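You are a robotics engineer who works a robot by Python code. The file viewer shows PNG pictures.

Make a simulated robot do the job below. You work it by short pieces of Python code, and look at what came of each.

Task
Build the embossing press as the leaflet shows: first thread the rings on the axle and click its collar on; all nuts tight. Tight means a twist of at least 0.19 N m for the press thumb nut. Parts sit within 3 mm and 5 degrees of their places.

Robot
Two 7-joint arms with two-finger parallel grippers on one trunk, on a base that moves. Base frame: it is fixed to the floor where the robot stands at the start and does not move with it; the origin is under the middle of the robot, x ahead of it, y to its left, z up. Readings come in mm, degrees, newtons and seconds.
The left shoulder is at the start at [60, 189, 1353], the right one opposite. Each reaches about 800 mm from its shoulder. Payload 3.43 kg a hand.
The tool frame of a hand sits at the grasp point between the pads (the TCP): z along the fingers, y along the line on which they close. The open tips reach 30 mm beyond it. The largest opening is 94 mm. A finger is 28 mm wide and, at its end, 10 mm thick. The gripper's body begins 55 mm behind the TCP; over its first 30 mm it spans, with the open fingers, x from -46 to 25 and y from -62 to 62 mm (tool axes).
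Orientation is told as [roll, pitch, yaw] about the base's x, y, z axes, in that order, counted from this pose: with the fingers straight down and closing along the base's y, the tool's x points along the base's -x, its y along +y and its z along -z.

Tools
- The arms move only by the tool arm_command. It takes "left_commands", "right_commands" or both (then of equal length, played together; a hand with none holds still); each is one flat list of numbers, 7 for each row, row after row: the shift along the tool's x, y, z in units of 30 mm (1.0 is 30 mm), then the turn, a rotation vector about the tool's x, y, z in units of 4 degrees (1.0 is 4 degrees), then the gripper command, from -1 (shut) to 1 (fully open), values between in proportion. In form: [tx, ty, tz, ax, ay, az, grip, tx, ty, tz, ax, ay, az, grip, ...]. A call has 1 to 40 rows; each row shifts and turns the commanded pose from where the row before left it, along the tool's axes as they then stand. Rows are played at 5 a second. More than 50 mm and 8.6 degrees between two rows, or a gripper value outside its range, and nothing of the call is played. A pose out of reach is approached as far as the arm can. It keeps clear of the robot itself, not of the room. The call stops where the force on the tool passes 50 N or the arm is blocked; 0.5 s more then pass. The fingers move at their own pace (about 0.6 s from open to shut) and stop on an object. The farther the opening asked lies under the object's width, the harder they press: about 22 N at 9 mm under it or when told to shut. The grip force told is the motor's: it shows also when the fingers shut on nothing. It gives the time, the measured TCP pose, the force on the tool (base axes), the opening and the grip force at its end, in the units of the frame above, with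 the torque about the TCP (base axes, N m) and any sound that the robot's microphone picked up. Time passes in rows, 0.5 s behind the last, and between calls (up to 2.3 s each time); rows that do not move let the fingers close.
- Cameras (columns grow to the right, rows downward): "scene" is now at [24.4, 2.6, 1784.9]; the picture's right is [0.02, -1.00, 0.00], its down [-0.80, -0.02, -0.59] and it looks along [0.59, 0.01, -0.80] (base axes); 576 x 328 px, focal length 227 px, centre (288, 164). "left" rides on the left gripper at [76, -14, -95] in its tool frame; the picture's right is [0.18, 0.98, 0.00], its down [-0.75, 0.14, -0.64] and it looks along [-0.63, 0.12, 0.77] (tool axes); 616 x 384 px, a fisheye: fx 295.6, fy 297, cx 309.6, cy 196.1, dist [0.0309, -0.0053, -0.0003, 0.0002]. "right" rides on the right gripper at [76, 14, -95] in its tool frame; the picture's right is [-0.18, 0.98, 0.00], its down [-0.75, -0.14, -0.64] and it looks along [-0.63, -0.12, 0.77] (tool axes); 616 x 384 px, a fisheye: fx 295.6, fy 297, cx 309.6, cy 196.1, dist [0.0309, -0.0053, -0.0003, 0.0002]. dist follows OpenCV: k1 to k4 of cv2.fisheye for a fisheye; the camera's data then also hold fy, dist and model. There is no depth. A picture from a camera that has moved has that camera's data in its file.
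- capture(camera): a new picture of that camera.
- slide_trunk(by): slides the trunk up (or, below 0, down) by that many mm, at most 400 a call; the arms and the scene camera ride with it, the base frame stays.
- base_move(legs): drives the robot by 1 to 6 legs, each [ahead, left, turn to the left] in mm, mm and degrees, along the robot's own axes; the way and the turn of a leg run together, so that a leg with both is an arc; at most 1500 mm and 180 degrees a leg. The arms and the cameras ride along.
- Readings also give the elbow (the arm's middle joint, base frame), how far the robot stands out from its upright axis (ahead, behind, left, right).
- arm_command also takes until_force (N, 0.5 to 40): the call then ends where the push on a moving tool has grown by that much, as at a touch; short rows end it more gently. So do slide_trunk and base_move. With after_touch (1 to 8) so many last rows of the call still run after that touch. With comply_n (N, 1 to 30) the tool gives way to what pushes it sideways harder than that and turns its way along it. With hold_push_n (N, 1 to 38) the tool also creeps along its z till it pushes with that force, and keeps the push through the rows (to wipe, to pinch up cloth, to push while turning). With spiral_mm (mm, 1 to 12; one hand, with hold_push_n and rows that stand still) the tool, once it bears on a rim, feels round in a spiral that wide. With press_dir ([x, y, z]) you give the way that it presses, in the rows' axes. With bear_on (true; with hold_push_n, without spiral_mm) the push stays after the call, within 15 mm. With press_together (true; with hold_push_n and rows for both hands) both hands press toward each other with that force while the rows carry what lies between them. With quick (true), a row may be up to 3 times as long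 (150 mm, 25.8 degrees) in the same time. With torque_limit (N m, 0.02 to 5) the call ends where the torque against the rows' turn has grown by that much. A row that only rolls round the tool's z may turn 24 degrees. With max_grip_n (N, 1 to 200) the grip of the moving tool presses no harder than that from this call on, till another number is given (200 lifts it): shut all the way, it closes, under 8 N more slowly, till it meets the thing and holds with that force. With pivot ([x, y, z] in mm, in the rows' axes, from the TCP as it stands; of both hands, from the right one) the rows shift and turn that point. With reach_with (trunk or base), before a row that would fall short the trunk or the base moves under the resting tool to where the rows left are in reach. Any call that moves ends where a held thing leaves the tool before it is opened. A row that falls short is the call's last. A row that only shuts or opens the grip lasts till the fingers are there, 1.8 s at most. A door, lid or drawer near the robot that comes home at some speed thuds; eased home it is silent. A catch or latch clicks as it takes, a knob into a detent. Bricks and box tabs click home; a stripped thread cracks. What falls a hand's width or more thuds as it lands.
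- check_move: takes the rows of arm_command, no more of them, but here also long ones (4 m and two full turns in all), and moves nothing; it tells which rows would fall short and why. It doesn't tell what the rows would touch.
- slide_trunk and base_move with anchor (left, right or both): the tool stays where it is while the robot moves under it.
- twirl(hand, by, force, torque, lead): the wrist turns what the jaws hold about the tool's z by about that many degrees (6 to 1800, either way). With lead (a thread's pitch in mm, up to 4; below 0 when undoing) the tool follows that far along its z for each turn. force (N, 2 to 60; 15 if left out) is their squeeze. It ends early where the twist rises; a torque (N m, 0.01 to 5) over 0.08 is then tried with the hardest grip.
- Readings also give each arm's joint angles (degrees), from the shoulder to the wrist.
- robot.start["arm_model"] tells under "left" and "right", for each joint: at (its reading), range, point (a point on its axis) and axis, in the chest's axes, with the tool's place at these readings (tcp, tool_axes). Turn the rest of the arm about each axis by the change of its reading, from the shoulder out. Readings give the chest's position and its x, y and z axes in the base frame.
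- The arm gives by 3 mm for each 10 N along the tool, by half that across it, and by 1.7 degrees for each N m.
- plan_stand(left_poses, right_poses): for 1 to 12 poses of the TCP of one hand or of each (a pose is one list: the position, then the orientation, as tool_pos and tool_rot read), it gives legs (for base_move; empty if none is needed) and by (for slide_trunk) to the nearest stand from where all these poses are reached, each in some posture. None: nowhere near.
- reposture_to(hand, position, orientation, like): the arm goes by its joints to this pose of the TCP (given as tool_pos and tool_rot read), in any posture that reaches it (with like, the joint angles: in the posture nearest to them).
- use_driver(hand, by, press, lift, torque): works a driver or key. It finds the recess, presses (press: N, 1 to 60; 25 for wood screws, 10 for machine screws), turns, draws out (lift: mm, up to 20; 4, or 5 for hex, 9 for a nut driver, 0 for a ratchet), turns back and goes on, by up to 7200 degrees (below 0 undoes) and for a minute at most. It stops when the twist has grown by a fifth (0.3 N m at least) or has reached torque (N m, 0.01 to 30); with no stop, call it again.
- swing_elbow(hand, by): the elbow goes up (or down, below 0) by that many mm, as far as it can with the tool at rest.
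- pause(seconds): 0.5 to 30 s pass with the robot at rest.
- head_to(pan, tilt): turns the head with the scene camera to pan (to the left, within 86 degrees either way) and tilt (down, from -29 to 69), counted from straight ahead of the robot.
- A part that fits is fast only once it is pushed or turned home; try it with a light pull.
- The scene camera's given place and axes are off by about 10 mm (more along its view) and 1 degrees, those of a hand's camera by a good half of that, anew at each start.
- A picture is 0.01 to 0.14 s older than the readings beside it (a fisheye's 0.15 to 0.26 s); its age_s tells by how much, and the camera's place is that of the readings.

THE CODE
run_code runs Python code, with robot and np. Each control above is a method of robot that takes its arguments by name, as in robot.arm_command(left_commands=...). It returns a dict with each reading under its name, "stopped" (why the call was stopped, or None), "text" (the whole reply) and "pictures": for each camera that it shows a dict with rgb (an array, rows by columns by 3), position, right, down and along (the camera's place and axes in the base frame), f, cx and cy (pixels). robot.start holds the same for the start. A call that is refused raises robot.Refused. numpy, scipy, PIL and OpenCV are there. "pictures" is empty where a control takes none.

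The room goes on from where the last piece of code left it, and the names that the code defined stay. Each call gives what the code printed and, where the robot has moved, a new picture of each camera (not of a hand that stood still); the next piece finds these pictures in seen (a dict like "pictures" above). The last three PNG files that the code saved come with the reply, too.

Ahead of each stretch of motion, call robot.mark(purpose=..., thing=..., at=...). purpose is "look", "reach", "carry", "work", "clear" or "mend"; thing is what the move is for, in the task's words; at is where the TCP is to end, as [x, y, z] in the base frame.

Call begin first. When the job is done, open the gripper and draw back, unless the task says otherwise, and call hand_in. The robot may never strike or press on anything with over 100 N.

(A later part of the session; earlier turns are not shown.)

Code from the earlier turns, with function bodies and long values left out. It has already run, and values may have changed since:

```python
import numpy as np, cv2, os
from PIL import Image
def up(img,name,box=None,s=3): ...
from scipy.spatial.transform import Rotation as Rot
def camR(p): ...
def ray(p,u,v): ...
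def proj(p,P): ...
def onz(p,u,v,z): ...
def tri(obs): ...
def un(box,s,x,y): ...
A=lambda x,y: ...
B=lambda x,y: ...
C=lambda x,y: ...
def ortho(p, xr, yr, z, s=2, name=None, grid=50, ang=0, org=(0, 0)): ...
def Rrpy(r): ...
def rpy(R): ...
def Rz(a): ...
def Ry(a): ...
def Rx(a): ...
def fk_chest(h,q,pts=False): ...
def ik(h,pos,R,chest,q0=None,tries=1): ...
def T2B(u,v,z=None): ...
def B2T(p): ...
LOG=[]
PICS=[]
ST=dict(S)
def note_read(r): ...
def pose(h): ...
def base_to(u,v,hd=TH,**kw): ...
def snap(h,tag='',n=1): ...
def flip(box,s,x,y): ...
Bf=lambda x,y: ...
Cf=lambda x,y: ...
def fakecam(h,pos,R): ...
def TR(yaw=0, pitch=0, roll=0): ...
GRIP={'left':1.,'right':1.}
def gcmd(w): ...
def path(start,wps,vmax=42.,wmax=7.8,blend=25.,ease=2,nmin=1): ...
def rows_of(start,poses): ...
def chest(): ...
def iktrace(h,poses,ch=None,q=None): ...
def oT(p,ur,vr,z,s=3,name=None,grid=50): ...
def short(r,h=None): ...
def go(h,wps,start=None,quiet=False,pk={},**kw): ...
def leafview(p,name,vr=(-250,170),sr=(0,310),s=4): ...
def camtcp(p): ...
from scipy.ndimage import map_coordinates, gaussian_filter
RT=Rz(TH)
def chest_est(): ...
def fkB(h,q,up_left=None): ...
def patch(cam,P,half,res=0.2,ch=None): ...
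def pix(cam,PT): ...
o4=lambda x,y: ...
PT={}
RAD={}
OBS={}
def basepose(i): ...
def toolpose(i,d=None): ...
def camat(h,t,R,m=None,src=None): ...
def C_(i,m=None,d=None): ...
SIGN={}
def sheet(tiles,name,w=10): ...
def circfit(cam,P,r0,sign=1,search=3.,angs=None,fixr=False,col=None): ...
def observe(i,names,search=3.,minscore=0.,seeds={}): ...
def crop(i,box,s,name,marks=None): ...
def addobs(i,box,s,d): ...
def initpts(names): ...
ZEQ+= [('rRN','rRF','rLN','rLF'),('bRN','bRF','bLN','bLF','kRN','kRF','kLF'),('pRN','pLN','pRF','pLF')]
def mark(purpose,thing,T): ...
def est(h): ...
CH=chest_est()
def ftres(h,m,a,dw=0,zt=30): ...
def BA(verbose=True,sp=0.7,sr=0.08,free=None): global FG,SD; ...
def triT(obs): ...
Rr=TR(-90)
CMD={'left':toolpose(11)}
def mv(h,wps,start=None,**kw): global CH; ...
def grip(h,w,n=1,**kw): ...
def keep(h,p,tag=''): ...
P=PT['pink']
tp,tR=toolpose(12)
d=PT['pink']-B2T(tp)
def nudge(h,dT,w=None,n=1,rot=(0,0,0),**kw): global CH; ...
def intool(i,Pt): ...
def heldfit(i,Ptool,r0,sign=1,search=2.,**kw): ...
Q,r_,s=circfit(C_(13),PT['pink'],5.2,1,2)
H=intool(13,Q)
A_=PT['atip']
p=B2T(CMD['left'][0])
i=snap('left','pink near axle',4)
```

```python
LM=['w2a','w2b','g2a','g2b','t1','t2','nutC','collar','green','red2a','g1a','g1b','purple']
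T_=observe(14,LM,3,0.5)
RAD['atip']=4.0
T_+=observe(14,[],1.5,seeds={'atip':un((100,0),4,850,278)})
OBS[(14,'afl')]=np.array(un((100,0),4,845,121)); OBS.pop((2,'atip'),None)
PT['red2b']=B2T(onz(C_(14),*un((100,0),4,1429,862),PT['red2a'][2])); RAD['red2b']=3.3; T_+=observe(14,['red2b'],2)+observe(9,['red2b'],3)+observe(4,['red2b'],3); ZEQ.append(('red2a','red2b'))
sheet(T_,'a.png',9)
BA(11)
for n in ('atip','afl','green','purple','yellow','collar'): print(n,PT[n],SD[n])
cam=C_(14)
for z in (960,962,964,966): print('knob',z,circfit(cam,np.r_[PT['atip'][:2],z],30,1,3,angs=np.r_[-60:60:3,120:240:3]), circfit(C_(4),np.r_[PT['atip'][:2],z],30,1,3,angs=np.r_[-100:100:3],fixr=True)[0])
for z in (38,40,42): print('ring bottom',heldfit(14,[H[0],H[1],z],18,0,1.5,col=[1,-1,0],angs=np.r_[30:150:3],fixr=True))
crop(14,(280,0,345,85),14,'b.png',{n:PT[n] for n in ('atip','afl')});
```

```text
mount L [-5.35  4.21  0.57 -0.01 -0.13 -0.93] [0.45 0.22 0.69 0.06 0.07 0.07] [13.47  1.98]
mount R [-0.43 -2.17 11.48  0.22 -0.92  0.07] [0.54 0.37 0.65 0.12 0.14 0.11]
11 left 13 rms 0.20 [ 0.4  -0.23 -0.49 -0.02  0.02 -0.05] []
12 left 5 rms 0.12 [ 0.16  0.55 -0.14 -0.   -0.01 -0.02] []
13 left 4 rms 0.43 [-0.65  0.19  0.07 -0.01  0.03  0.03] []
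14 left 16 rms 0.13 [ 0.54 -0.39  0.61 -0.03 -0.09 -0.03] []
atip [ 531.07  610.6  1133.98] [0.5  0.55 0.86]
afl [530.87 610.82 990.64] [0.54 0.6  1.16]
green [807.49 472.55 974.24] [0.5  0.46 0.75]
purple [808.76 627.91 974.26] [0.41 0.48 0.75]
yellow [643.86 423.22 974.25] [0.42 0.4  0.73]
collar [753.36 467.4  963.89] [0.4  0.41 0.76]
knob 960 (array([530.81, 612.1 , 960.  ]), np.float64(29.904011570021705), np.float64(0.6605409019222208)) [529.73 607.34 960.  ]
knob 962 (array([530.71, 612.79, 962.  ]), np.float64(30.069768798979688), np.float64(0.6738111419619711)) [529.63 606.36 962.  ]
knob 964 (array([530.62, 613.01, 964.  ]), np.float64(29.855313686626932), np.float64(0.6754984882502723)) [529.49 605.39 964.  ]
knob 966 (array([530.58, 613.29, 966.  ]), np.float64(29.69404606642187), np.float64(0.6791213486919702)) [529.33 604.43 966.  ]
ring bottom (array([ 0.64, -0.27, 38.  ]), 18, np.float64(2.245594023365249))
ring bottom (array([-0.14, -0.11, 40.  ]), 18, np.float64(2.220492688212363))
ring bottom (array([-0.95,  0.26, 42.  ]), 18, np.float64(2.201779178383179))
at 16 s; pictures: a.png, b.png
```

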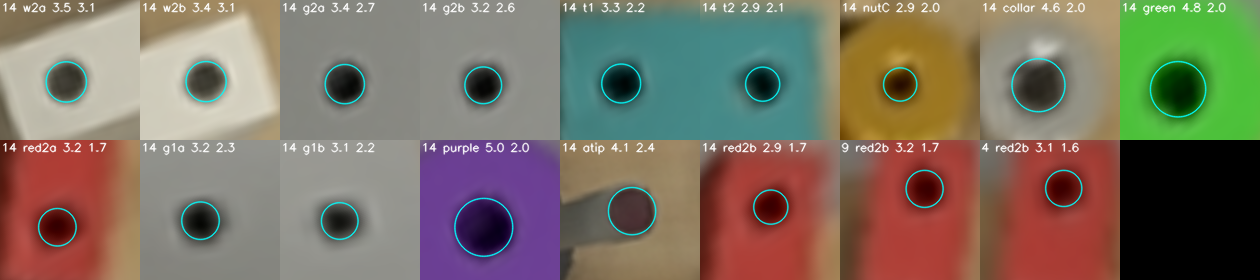

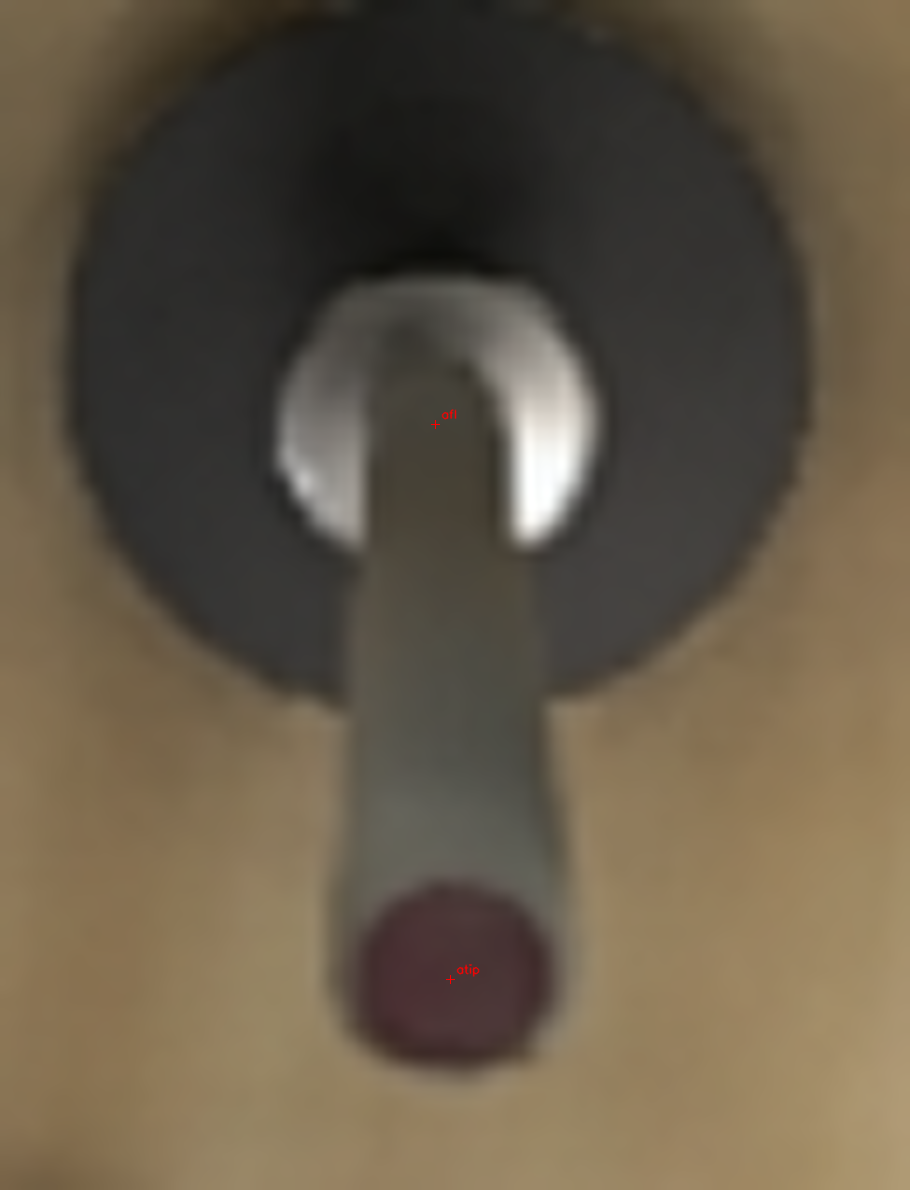

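```python
def aimto(i,Ptool,Ptarget,Rt):
    """shift and turn (table frame) that bring the tool point Ptool to Ptarget with the orientation Rt, from the pose of picture i"""
    t,R=toolpose(i); d=np.asarray(Ptarget,float)-B2T(Rt@np.asarray(Ptool,float))-B2T(t)
    return d,np.degrees(RT.T@Rot.from_matrix(Rt@R.T).as_rotvec())
HB=np.array([-0.3,-0.05,40.3])
d,rot=aimto(14,HB,PT['atip']+[0,0,6],Rr); print(d,rot)
r=nudge('left',d,n=3,rot=rot,still=1)
i=snap('left','pink over tip',4); print(i,heldfit(i,H,5.2))
T_=observe(i,LM,3,0.8); sheet(T_,'b.png',9); 
crop(i,(100,0,516,300),4,'a.png',{n:PT[n] for n in PT});
```

```text
[  0.47  26.4  -19.78] [0.32 0.07 0.04]
t 17.2 stopped: None | left joints allow a turn about the tool's z of: [40.0, -300.0] | chest z 1356.5
left T=[ 530.04  613.3  1180.7 ] rot=[ -0.2  -0.1 -90. ] F=[0.2, -1.2, 0.3] M=[-0.02, -0.01, -0.02] w=34.8 gf=22.8 q=[40.8, 14.9, 18.4, 124.7, -0.2, 22.1, -130.7]
  aim [ 531.86  612.19 1180.22] fk [ 530.15  611.72 1177.91] rot err [-0.33  0.1  -0.08]
15 (array([-0.44, -0.06, 14.31]), np.float64(5.240377202045904), np.float64(3.223477158955778))
at 17 s; pictures: scene, left, b.png, a.png
```

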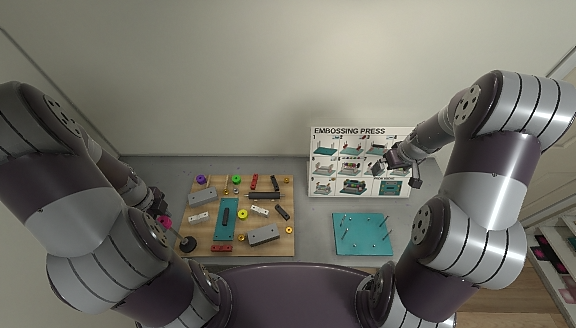

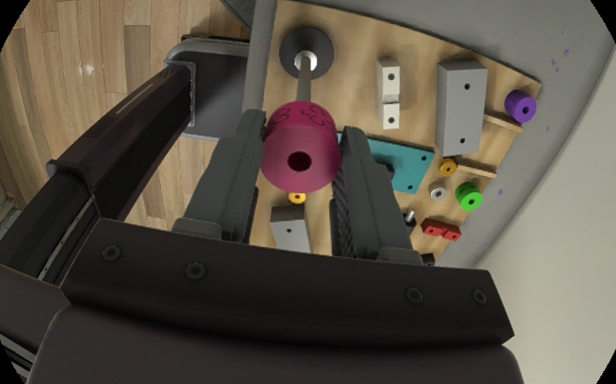

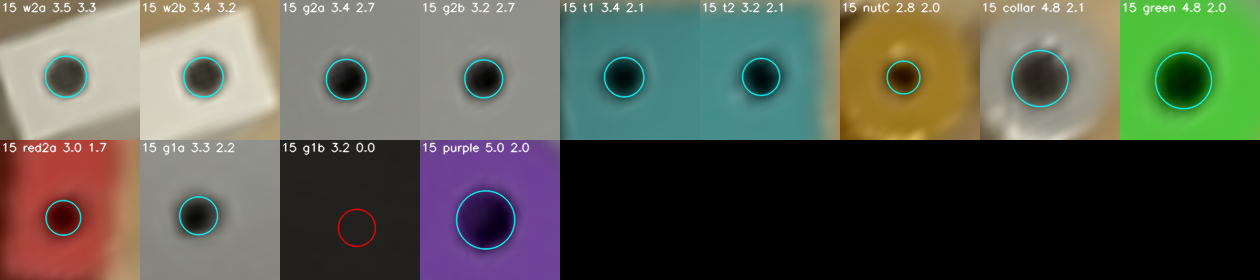

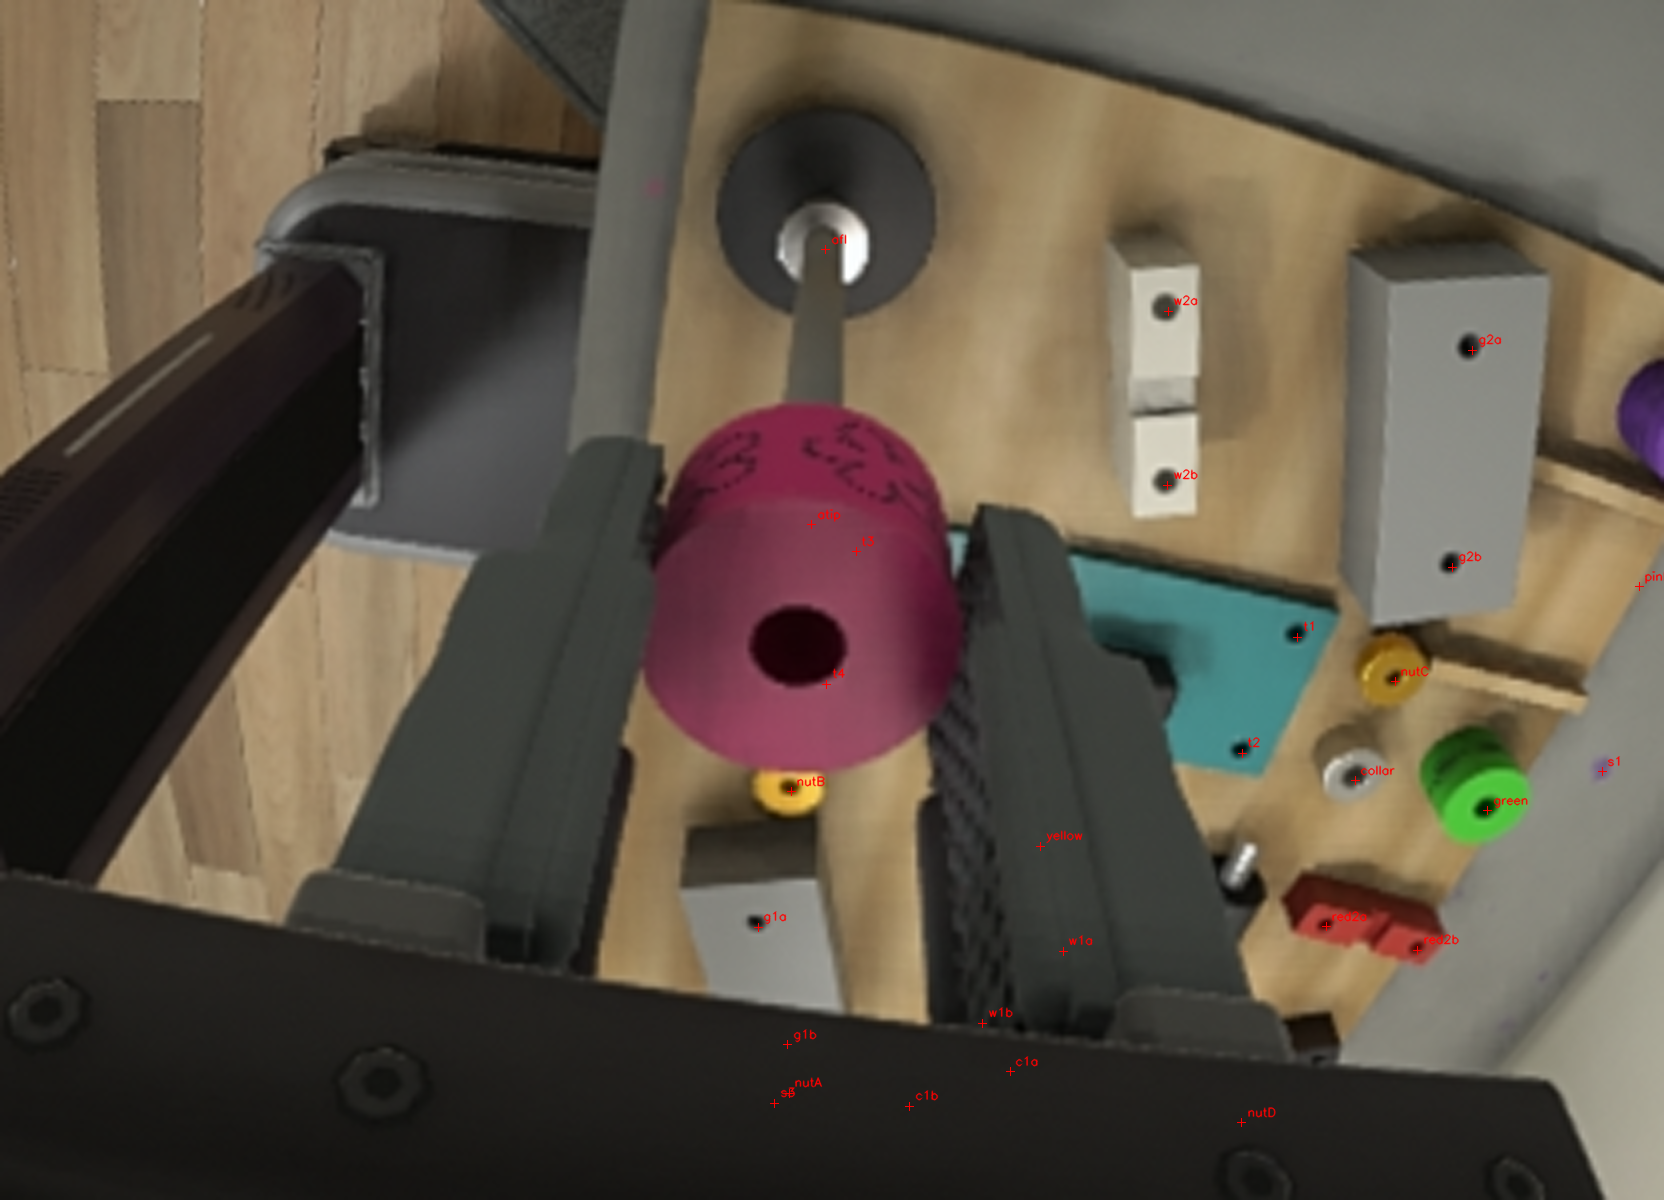

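```python
print([(l['t'],l['trunk travel left (down, up)'],l['chest position'][2]) for l in LOG if 'chest position' in l])
RAD['afl']=11; SIGN['afl']=-1
for i in (14,15):
    Q,r_,s=circfit(C_(i),PT['afl'],11,-1,2,angs=np.r_[-35:100:3,130:215:3]*1.+90); print(Q,r_,s)
    Q,r_,s=circfit(C_(i),PT['afl'],11,-1,2,angs=np.r_[40:140:3,220:320:3]); print(Q,r_,s); OBS[(i,'afl')]=pix(C_(i),Q)
observe(15,['nutB','red2b'],2)
BA(14)
for i in (14,15): print(i,B2T(toolpose(i)[0]),rpy(toolpose(i)[1]),'tip in tool',intool(i,PT['atip']),'flange',intool(i,PT['afl']))
print(PT['atip'],PT['afl'])
def drawcyl(im,cam,box,s,c,r,z0,z1,col=(0,255,255)):
    a=np.radians(np.arange(0,361,10))
    for z in (z0,z1):
        u=proj(cam,np.c_[c[0]+r*np.cos(a),c[1]+r*np.sin(a),np.full(len(a),z)]@RT.T)
        cv2.polylines(im,[(((u-box[:2]+.5)*s-.5)*16).astype(np.int32)],False,col,1,cv2.LINE_AA,4)
box=np.array((270,20,345,125)); im=crop(15,box,10,None)
for z in (1020,1050,1080): drawcyl(im,C_(15),box,10,PT['atip'],5,z,z)
drawcyl(im,C_(15),box,10,PT['afl'],11,PT['afl'][2],PT['afl'][2]); drawcyl(im,C_(15),box,10,PT['afl'],30,958,946)
Image.fromarray(im).save('a.png')
```

```text
[(2.5, [-925.0, 65.0], 1352.2), (5.4, [-925.0, 65.0], 1351.5), (7.0, [-925.0, 65.0], 1352.7), (10.2, [-925.0, 65.0], 1353.2), (12.2, [-925.0, 65.0], 1353.2), (13.2, [-925.0, 65.0], 1352.2), (16.0, [-925.0, 65.0], 1352.8), (17.2, [-925.0, 65.0], 1356.5)]
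[530.76 610.67 990.64] 10.901885626081189 2.8050214899914683
[530.78 610.73 990.64] 10.887405087372386 2.921668095458227
[530.22 611.43 990.64] 10.773157185148772 3.199461825532788
[530.26 611.42 990.64] 10.73360053203972 3.4764718357676734
mount L [-5.27  4.18  0.49 -0.02 -0.14 -0.94] [0.43 0.2  0.66 0.06 0.07 0.07] [13.48  2.04]
mount R [-0.37 -2.16 11.41  0.22 -0.92  0.07] [0.53 0.37 0.64 0.12 0.14 0.11]
14 left 16 rms 0.12 [ 0.42 -0.29  0.42 -0.03 -0.09 -0.03] []
15 left 15 rms 0.13 [ 0.47 -0.41  0.79 -0.03 -0.01 -0.01] []
14 [ 530.53  584.59 1199.87] [   0.07   -0.32 -106.54] tip in tool [26.52  0.31 65.83] flange [ 27.4   -0.14 208.96]
15 [ 530.71  611.49 1179.93] [  -0.14   -0.06 -106.51] tip in tool [-0.7   0.35 46.04] flange [ -0.48   0.44 189.17]
[ 530.94  610.74 1133.89] [530.67 610.82 990.76]
at 17 s; pictures: a.png
```

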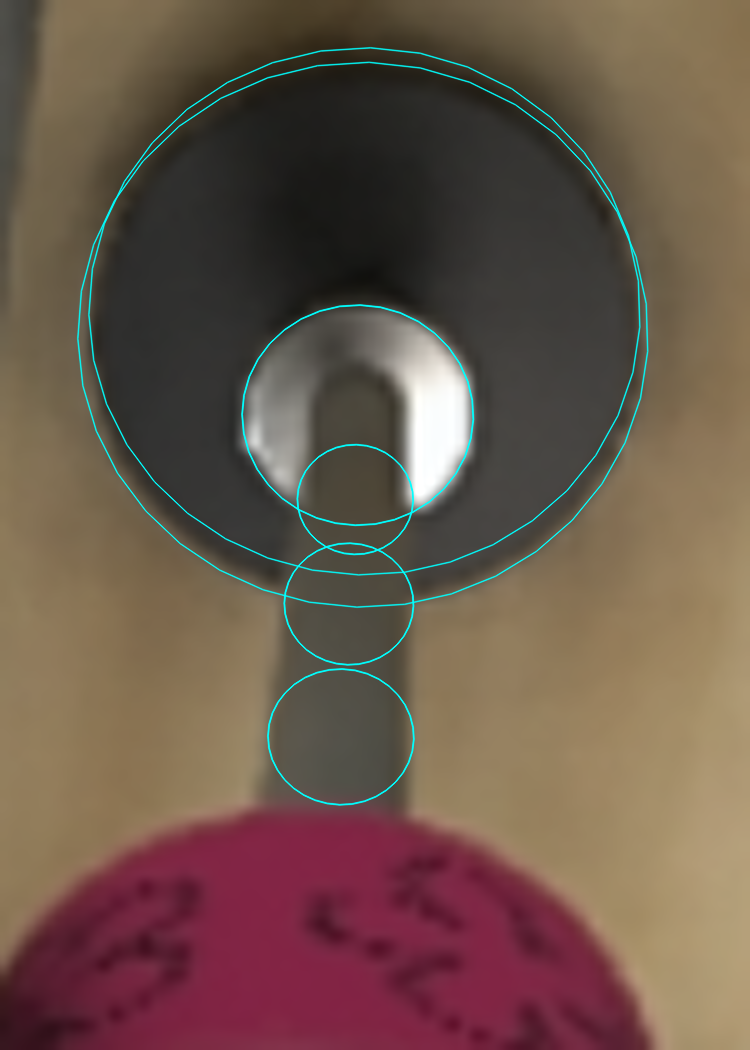

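```python
def line(h,dT,steps,w=None,rot=(0,0,0),first=None,**kw):
    """straight move in steps (list of fractions' weights); first: a small sideways shift put in the first row"""
    p,R=CMD[h]; g=GRIP[h] if w is None else (gcmd(w) if w>0 else -1.); cs=np.cumsum(steps)/np.sum(steps); f0=np.zeros(3) if first is None else np.array(first,float)
    Rn=Rot.from_rotvec(RT@np.radians(rot)).as_matrix()@R
    ps=[(p+RT@(f0+np.array(dT,float)*c),Rn,g) for c in cs]
    r=note_read(robot.arm_command(**{h+'_commands':rows_of((p,R),ps)},**kw)); GRIP[h]=g
    CMD[h]=ps[-1][:2] if r['stopped'] is None else est(h); short(r,h)
    f,Rf=fkB(h,ST[h+'_joint angles']); print('  aim',B2T(ps[-1][0]),'fk',B2T(f),'rot err',np.degrees(RT.T@Rot.from_matrix(Rf@ps[-1][1].T).as_rotvec()))
    return r
r=line('left',(0,0,-93),[2,2,2,2,3,4]+[5]*15+[3],first=(0,-0.3,0),until_force=3.5)
i=snap('left','pink on',4); print(i,heldfit(i,H,5.2))
crop(i,(180,0,436,240),5,'a.png',{n:PT[n] for n in PT});
```

```text
t 22.0 stopped: None | left joints allow a turn about the tool's z of: [40.0, -300.0] | chest z 1356.4
left T=[ 531.29  611.89 1086.4 ] rot=[ -0.3  -0.1 -90. ] F=[0.0, 0.5, -0.9] M=[-0.05, -0.03, 0.0] w=34.8 gf=22.4 q=[40.7, 28.6, 26.7, 118.6, -0.6, 6.2, -130.1]
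  aim [ 531.86  611.89 1087.22] fk [ 529.7   610.68 1084.62] rot err [-0.34  0.09  0.01]
16 (array([-0.43, -0.04, 14.31]), np.float64(5.554290008923273), np.float64(0.8935769174001753))
at 22 s; pictures: scene, left, a.png
```

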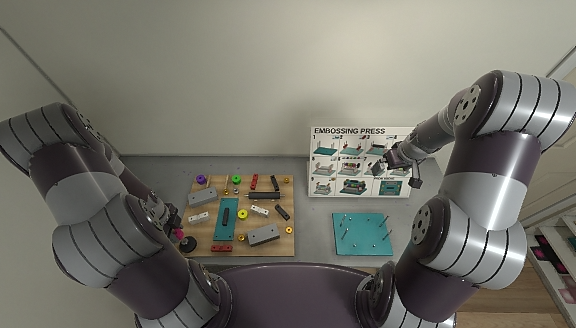

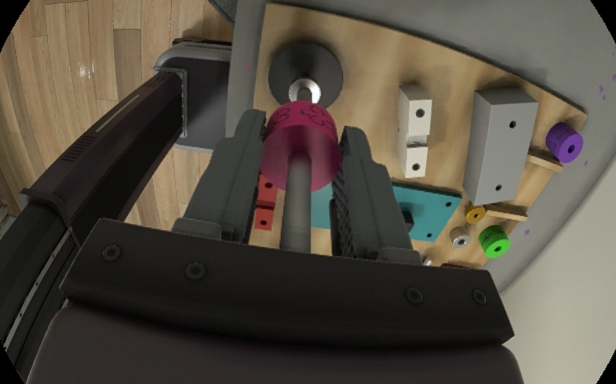

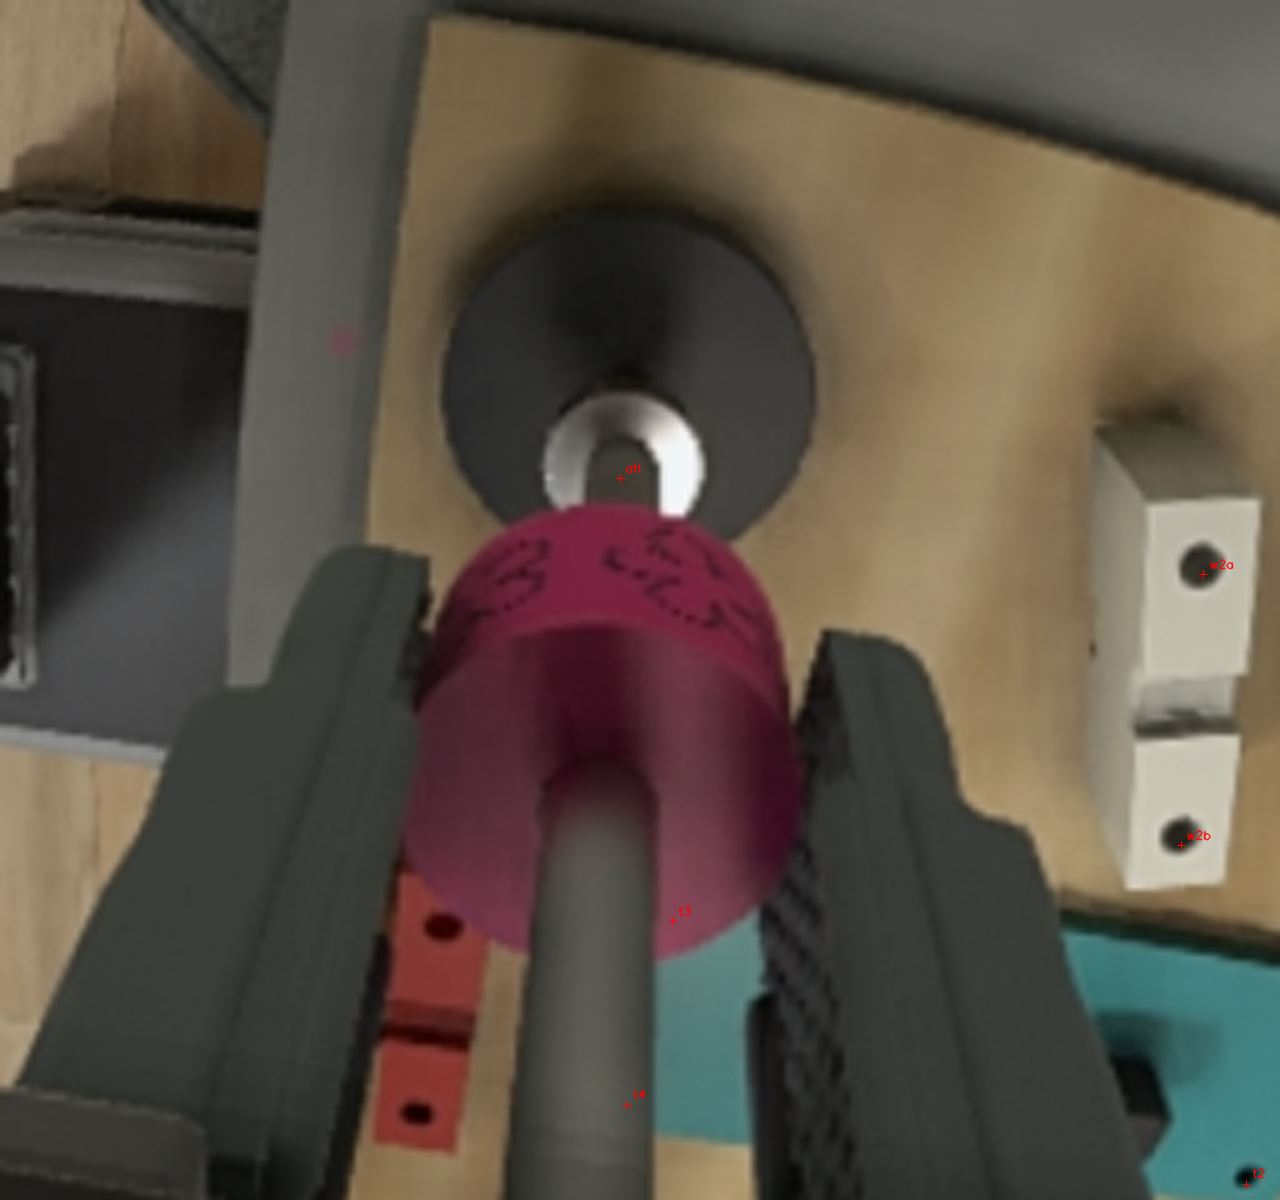

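```python
def fkB(h,q,cz=None):
    c,R,_=CH; p,Q=fk_chest(h,q); c=c.copy(); c[2]=ST['chest position'][2] if cz is None else cz
    return c+R@p,R@Q
def keep(h,p,tag=''):
    p=dict(p); p['cam']=h; p['tag']=tag; p['t']=ST['t']; p['cz']=ST['chest position'][2]
    if h!='scene': p['tp'],p['tR']=pose(h); p['q']=np.array(ST[h+'_joint angles']); p['gw']=ST[h+'_grip_width']; p['aim']=CMD.get(h)
    PICS.append(p); return len(PICS)-1
def basepose(i):
    p=PICS[i]
    if 'bp' not in p:
        a,Ra=camtcp(p); b,Rb=p['tp'],p['tR']; c,Rc=fkB(p['cam'],p['q'],p['cz'])
        w=np.array([.5,.5,.34]); p['bp']=((1-w)*(a+b)/2+w*c,Rot.from_matrix([Ra,Rb,Rc]).mean().as_matrix())
    return p['bp']
PICS[16].pop('bp',None); PICS[16]['cz']=1356.4
observe(16,['w2a','w2b','g2a','g2b','t1','t2','nutC','collar','green','purple'],3,0.8)
PT['red1a']=B2T(onz(C_(16),*un((180,0),5,443,926),967)); PT['red1b']=B2T(onz(C_(16),*un((180,0),5,417,1112),967)); RAD['red1a']=RAD['red1b']=3.4
T_=observe(16,['red1a','red1b'],2)+observe(4,['red1a','red1b'],3); ZEQ[ZEQ.index(('red2a','red2b'))]=('red2a','red2b','red1a','red1b')
BA(15); print(B2T(toolpose(16)[0]),PT['red1a'],PT['red1b'],circfit(C_(16),PT['afl'],11,-1,2,angs=np.r_[110:250:3]))
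OFF={'left':np.array([-1.1,-0.7,0.])}
mark('clear','pink ring',(531,611,1180))
r=grip('left',50,2)
p=B2T(CMD['left'][0]); G=PT['green']-OFF['left']+[0.6,-0.6,0]
mark('reach','green ring',(G[0],G[1],987))
Rc=CMD['left'][1]
r=mv('left',[((p[0],p[1],1195),Rc),((G[0],G[1],1045),Rc),((G[0],G[1],987),Rc)],pk=dict(blend=40))
i=snap('left','at green',4); print(i)
sheet(T_,'b.png',4)
crop(i,(100,0,516,300),4,'a.png',{n:PT[n] for n in PT});
```

```text
mount L [-5.23  4.18  0.51 -0.02 -0.15 -0.93] [0.42 0.19 0.64 0.05 0.06 0.07] [13.49  2.03]
mount R [-0.35 -2.15 11.43  0.22 -0.93  0.07] [0.52 0.37 0.62 0.12 0.14 0.11]
15 left 15 rms 0.13 [ 0.46 -0.31  0.74 -0.02 -0.02  0.  ] []
16 left 12 rms 0.13 [-0.03 -0.45  0.35 -0.02 -0.   -0.06] []
[ 530.52  610.61 1087.36] [515.86 509.97 967.68] [515.92 460.04 967.65] (array([530.74, 610.86, 990.64]), np.float64(10.896546702106864), np.float64(3.10615827654973))
t 22.8 stopped: None | left joints allow a turn about the tool's z of: [40.0, -300.0] | chest z 1356.4
left T=[ 531.43  612.14 1086.6 ] rot=[ -0.3  -0.1 -90. ] F=[0.4, -0.7, -0.1] M=[-0.02, 0.0, -0.01] w=49.8 gf=0.1 q=[40.7, 28.6, 26.6, 118.5, -0.9, 6.4, -129.8]
rows 14
t 26.1 stopped: None | left joints allow a turn about the tool's z of: [70.0, -260.0] | chest z 1357.3
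left T=[811.95 474.23 987.2 ] rot=[ -0.3  -0.1 -90. ] F=[0.2, -0.4, 0.0] M=[0.01, -0.06, 0.0] w=49.8 gf=0.1 q=[5.8, 72.9, 9.1, 61.7, 0.0, 36.5, -95.8]
  aim [809.22 472.79 987.  ] fk [809.   472.65 989.3 ] rot err [-0.33  0.18  0.01]
17
at 26 s; pictures: scene, left, b.png, a.png
```

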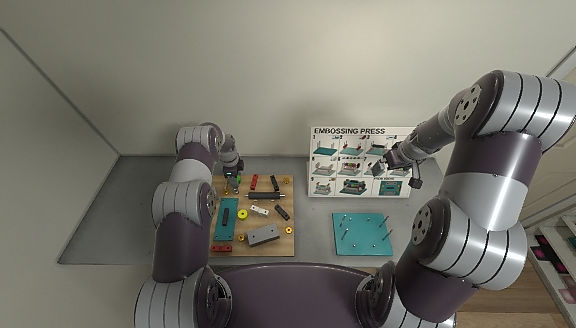

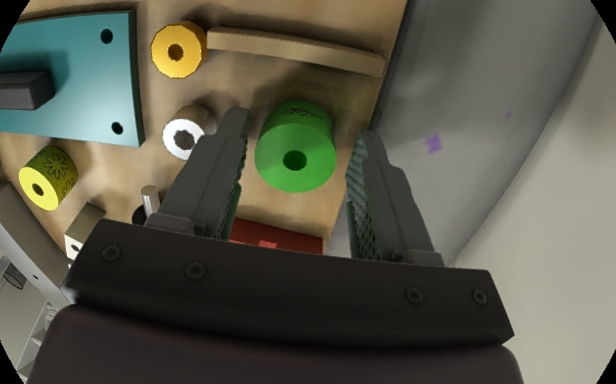

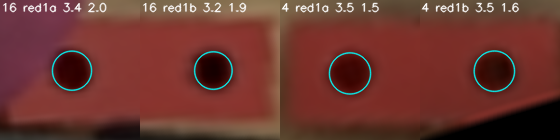

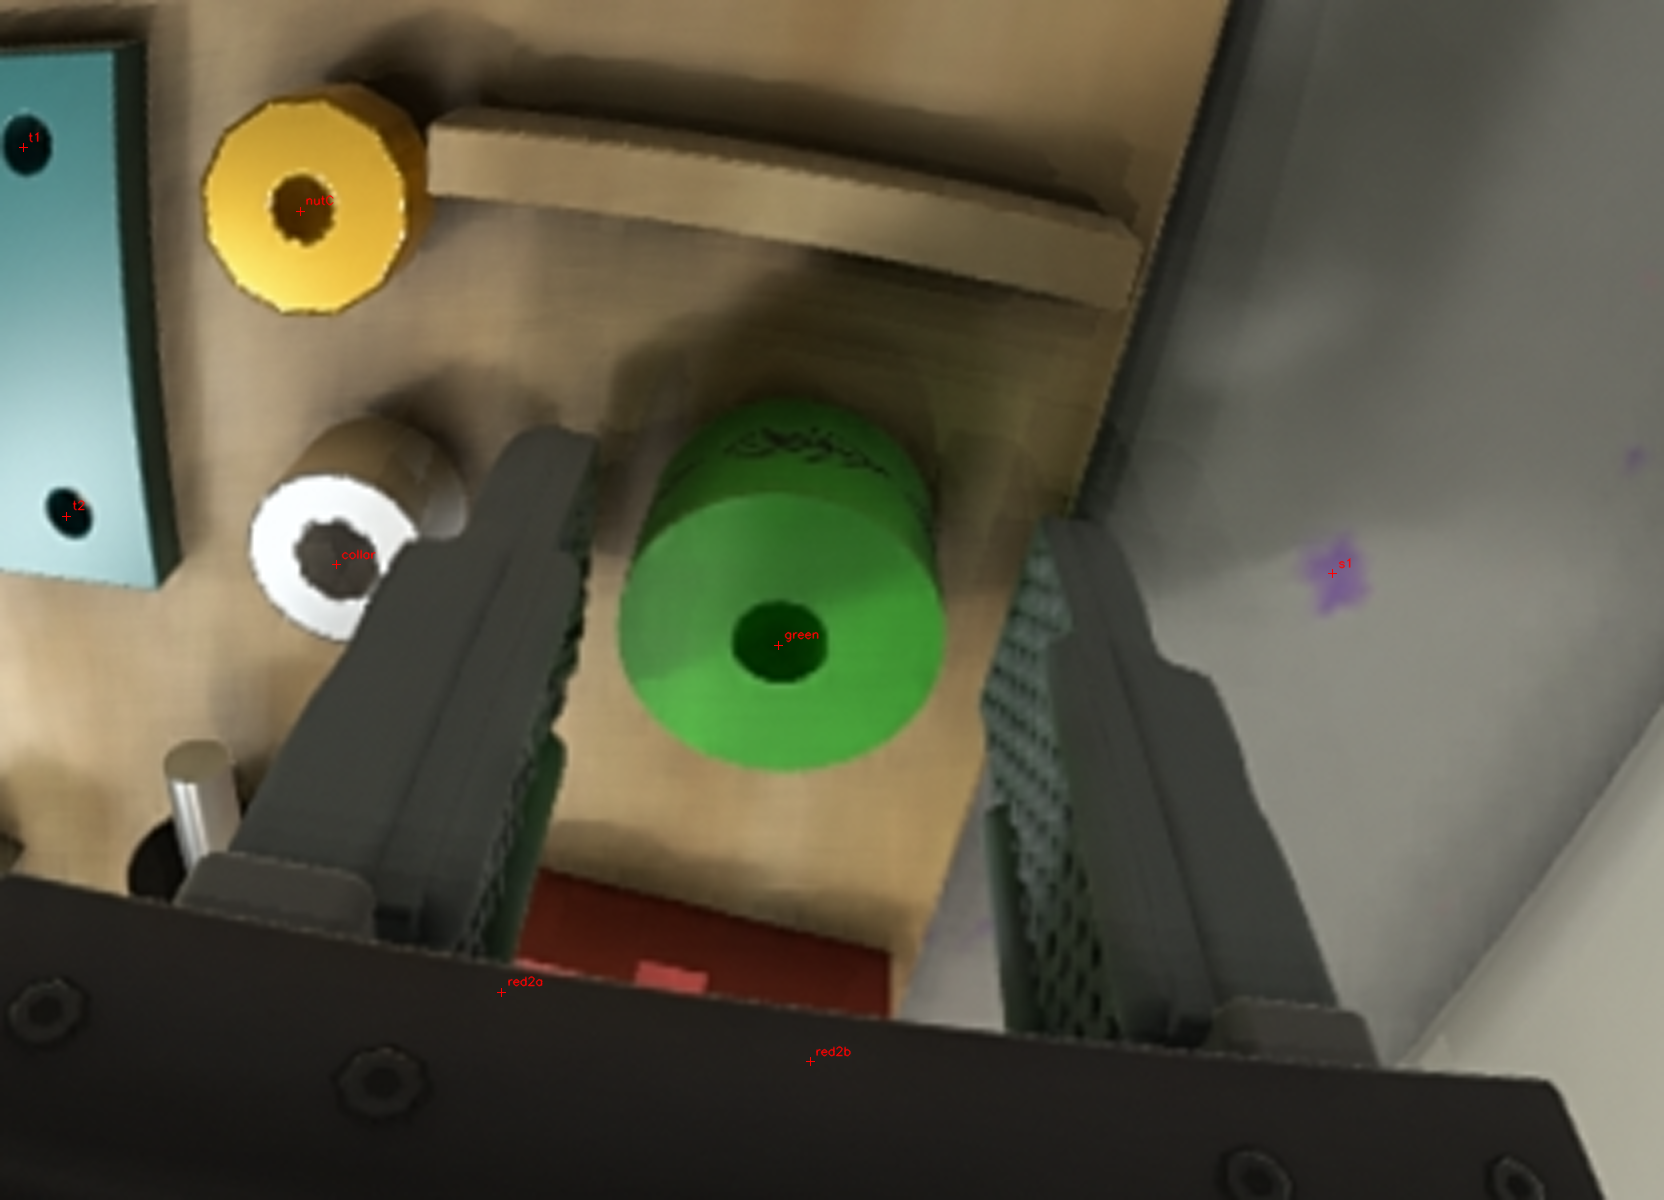

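```python
observe(17,['green','t1','t2','nutC','yellow'],2); OBS[(17,'s1')]=np.array(un((100,0),4,1336,573)); BA(17)
tp=B2T(toolpose(17)[0]); d=PT['green']-tp; d[2]=0; print(tp,d)
r=nudge('left',d,0,still=2)
i=snap('left','hold green',4); observe(i,['t1','t2','nutC','yellow'],2); BA(False)
Q,r_,s=circfit(C_(i),PT['green'],5.2,1,2); H=intool(i,Q); print(i,Q,r_,H,B2T(toolpose(i)[0]))
HB=H+[0.12,0,26]
A_=PT['atip'].copy(); A_[:2]=(PT['atip'][:2]+PT['afl'][:2])/2
OFF['left']=np.array([-0.8,-0.7,0])
B_=A_+[0,0,7]-B2T(Rr@HB)-OFF['left']; print(B_)
mark('carry','green ring',(A_[0],A_[1],1087))
p=B2T(CMD['left'][0])
assert 33<ST['left_grip_width']<37
r=mv('left',[((p[0],p[1],1050),Rc),((B_[0]+30,B_[1]-20,B_[2]+22),Rc),(B_,Rc)],pk=dict(blend=30,ease=3))
i=snap('left','green over tip',4); print(i,heldfit(i,H,5.2))
crop(i,(100,0,516,300),4,'a.png',{n:PT[n] for n in PT});
```

```text
mount L [-5.22  4.22  0.51 -0.01 -0.16 -0.93] [0.41 0.18 0.63 0.05 0.06 0.07] [13.48  2.04]
mount R [-0.35 -2.14 11.43  0.23 -0.93  0.07] [0.51 0.37 0.62 0.12 0.14 0.11]
17 left 6 rms 0.15 [-0.07 -0.1   0.32 -0.02  0.04  0.02] []
[809.75 472.8  988.1 ] [-2.19 -0.18  0.  ]
t 26.8 stopped: None | left joints allow a turn about the tool's z of: [70.0, -260.0] | chest z 1357.3
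left T=[808.33 472.02 985.8 ] rot=[  0.   -0.1 -89.9] F=[-0.7, 0.2, 0.2] M=[-0.01, -0.01, 0.01] w=34.7 gf=21.6 q=[5.7, 71.9, 9.9, 63.0, 0.0, 35.1, -95.7]
  aim [807.02 472.61 987.  ] fk [805.73 471.37 988.91] rot err [-0.3  -0.12  0.  ]
18 [807.55 471.36 974.11] 5.249366964239551 [ 0.13 -0.1  12.83] [807.65 471.23 986.94]
[ 531.69  611.29 1179.6 ]
rows 13
t 29.9 stopped: None | left joints allow a turn about the tool's z of: [40.0, -300.0] | chest z 1356.1
left T=[ 531.35  608.89 1180.9 ] rot=[ -0.1  -0.1 -89.9] F=[-0.3, 0.4, 0.2] M=[-0.01, 0.01, -0.02] w=34.7 gf=21.6 q=[40.3, 12.0, 23.2, 122.4, 0.0, 22.5, -130.3]
  aim [ 531.69  611.29 1179.6 ] fk [ 530.03  607.68 1179.5 ] rot err [-0.38  0.05  0.01]
19 (array([ 0.15, -0.05, 12.83]), np.float64(5.24191144439889), np.float64(3.232612561471368))
at 30 s; pictures: scene, left, a.png
```

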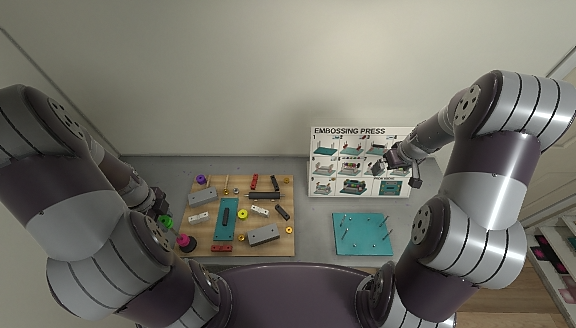

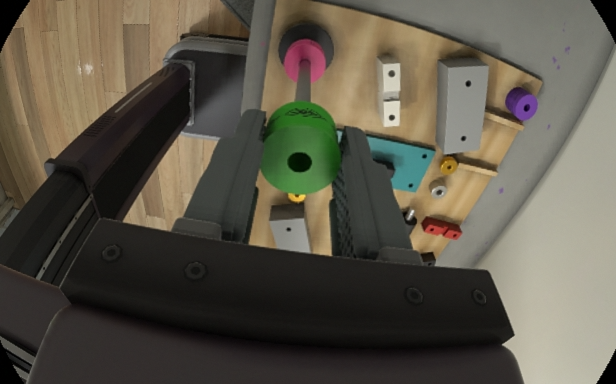

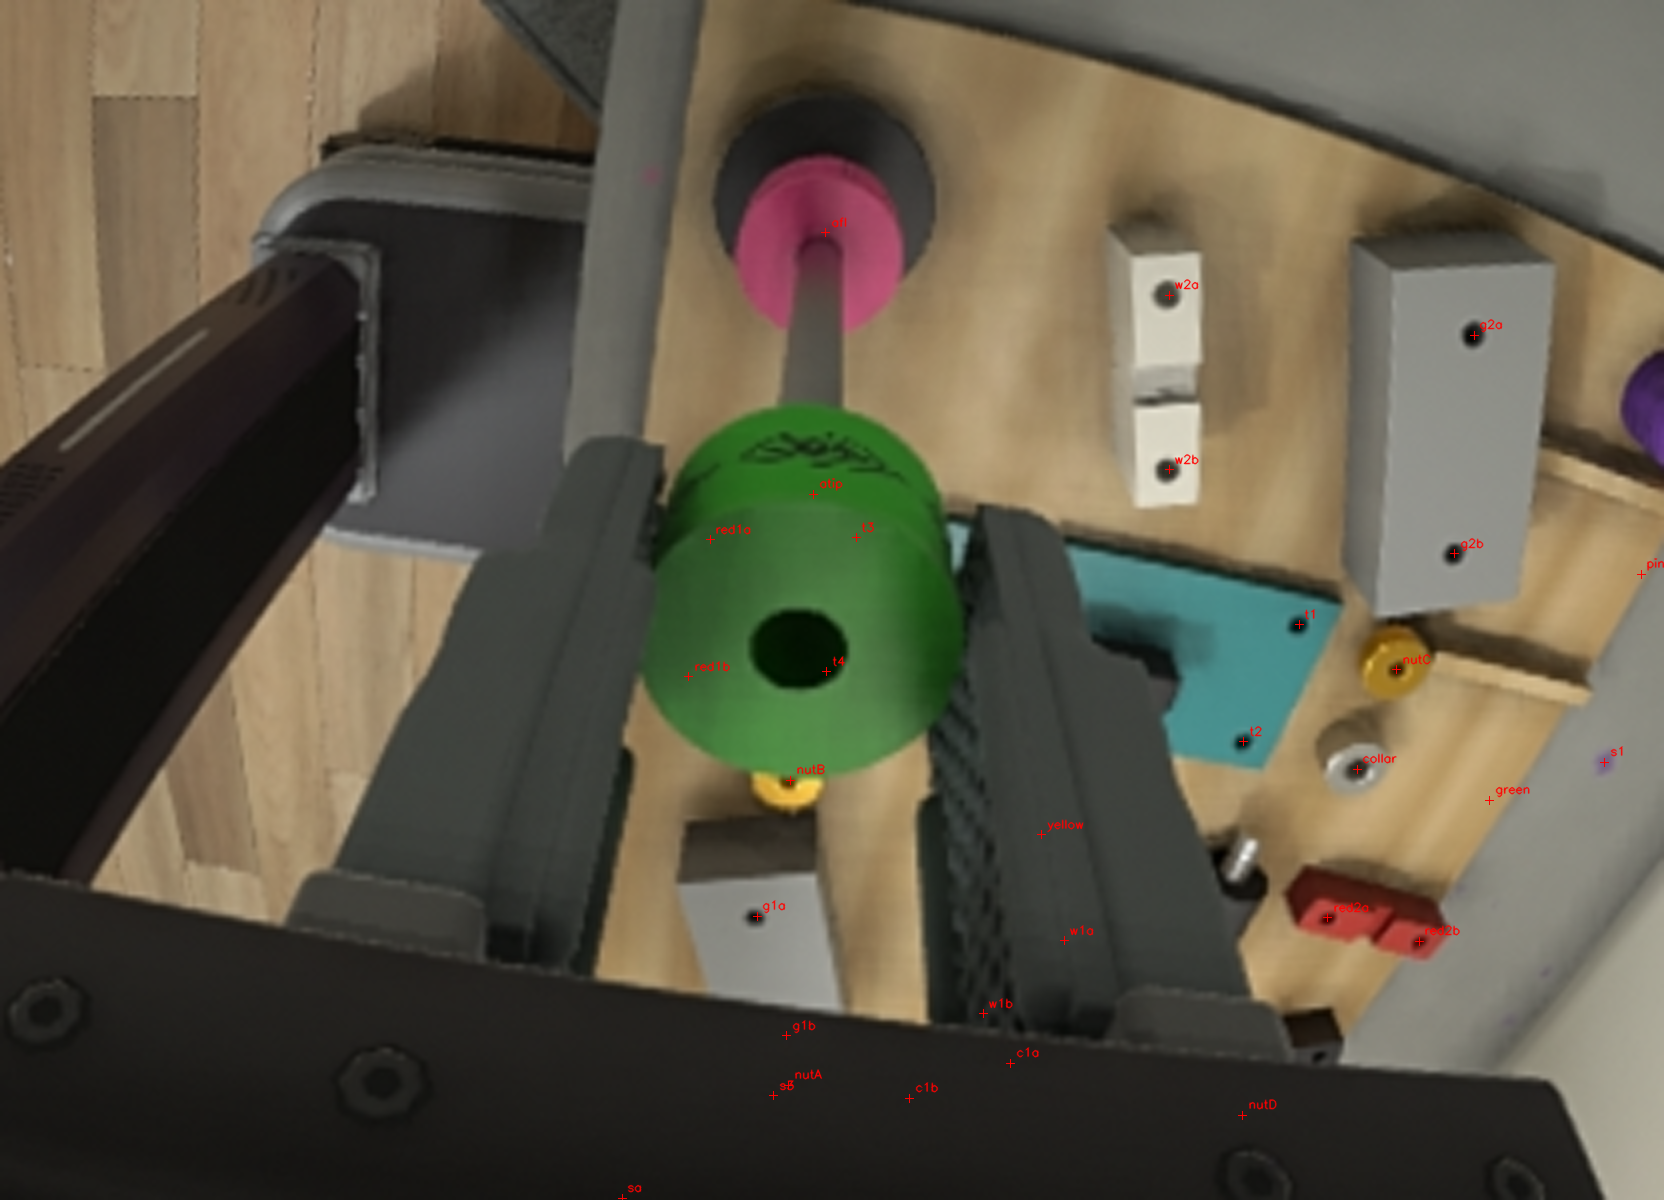

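```python
LM=['w2a','w2b','g2a','g2b','t1','t2','nutC','collar','red2a','red2b','g1a','purple']
observe(19,LM,2,0.8); BA(19)
def knobfit(i):
    cam=C_(i); a=circfit(cam,np.r_[PT['afl'][:2],958],29,1,2,angs=np.r_[110:250:3]); return a
for i in (15,16,19): print(i,knobfit(i))
print('pink on axle',circfit(C_(19),PT['afl']+[0,0,26],18,0,2,angs=np.r_[-110:-25:3,25:110:3],col=[1,-1,0]))
def shaft(i,z,c=None,r=5.):
    """sideways place of an upright shaft at height z, from its two edges"""
    cam=C_(i); c=PT['atip'] if c is None else c; o=B2T(cam['position']); v=np.r_[c[:2]-o[:2],0]; v/=np.linalg.norm(v); n=np.array([-v[1],v[0],0])
    s=np.arange(-r-4,r+4,0.05); prof=0
    for dz in np.arange(-6,6.1,1):
        uv=proj(cam,(np.r_[c[:2],z+dz]+s[:,None]*n)@RT.T).astype(np.float32)
        prof=prof+cv2.remap(cam['rgb'].astype(np.float32),uv[None,:,0],uv[None,:,1],cv2.INTER_CUBIC)[0]
    g=np.linalg.norm(np.gradient(gaussian_filter(prof,(5,0)),axis=0),axis=1)
    def pk(m):
        k=np.argmax(g*m); w=np.clip(g-0.6*g[k],0,None)*(abs(s-s[k])<1.2); return (w*s).sum()/w.sum()
    a,b=pk(abs(s+r)<2.5),pk(abs(s-r)<2.5); return np.r_[c[:2],z]+n*(a+b)/2,b-a
for i in (14,15,19): print(i,shaft(i,1075))
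print(B2T(toolpose(19)[0]),rpy(toolpose(19)[1]),intool(19,A_),HB)
```

```text
mount L [-5.2   4.23  0.45  0.   -0.16 -0.93] [0.39 0.17 0.62 0.05 0.06 0.06] [13.49  2.08]
mount R [-0.3  -2.15 11.37  0.22 -0.93  0.06] [0.51 0.37 0.61 0.12 0.14 0.11]
19 left 12 rms 0.14 [ 0.64 -0.09 -0.57  0.01  0.02 -0.03] []
15 (array([530.8 , 612.37, 958.  ]), np.float64(28.604480058167503), np.float64(0.9715633168811943))
16 (array([528.73, 610.7 , 958.  ]), np.float64(31.276671390282758), np.float64(1.0168867126220242))
19 (array([530.9 , 610.11, 958.  ]), np.float64(29.572466884144255), np.float64(0.9181046169236873))
pink on axle (array([ 530.03,  611.49, 1016.73]), np.float64(18.153435154002597), np.float64(1.886856583844143))
14 (array([ 530.97,  610.89, 1075.  ]), np.float64(10.357471559589548))
15 (array([ 530.6 ,  610.83, 1075.  ]), np.float64(9.733349133131652))
19 (array([ 530.49,  610.81, 1075.  ]), np.float64(9.732547061730394))
[ 531.19  608.04 1179.29] [  -0.1    -0.06 -106.47] [ 2.85 -0.33 45.52] [ 0.25 -0.1  38.83]
at 30 s; pictures: none, as the robot has not moved
```

```python
AX=np.array([530.4,611.1,PT['atip'][2]])
d,rot=aimto(19,HB,AX+[0,0,6.7],Rr); print(d,rot)
r=line('left',(0,0,-92),[.5,1,1.5,2,2,2,3,4]+[5]*14+[4,2],first=(d[0],d[1],0),until_force=3.5)
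i=snap('left','green on',4); print(i,heldfit(i,H,5.2))
crop(i,(180,0,436,240),4,'a.png');
```

```text
[-0.69  2.81  0.15] [ 0.06 -0.1  -0.03]
t 31.7 stopped: stopped in row 6 (left hand): the force on the tool changed by as much as was asked; the commanded pose now lies on the row's line, as far along as the tool got | left joints allow a turn about the tool's z of: [40.0, -300.0] / stopped in row 6 (left hand): the force on the tool changed by as much as was asked; the commanded pose now lies on the row's line, as far along as the tool got | chest z 1356.1
left T=[ 531.62  615.01 1174.  ] rot=[ -0.1  -0.1 -89.9] F=[-0.3, -0.1, -1.1] M=[0.03, -0.02, 0.03] w=34.7 gf=22.6 q=[41.1, 13.1, 23.6, 121.5, 0.0, 21.7, -131.1]
  aim [ 531.   614.1 1087.6] fk [ 530.44  613.38 1174.26] rot err [-0.25 -0.1   0.  ]
20 (array([ 0.13, -0.05, 12.83]), np.float64(5.256855232592033), np.float64(3.151201871111835))
at 32 s; pictures: scene, left, a.png
```

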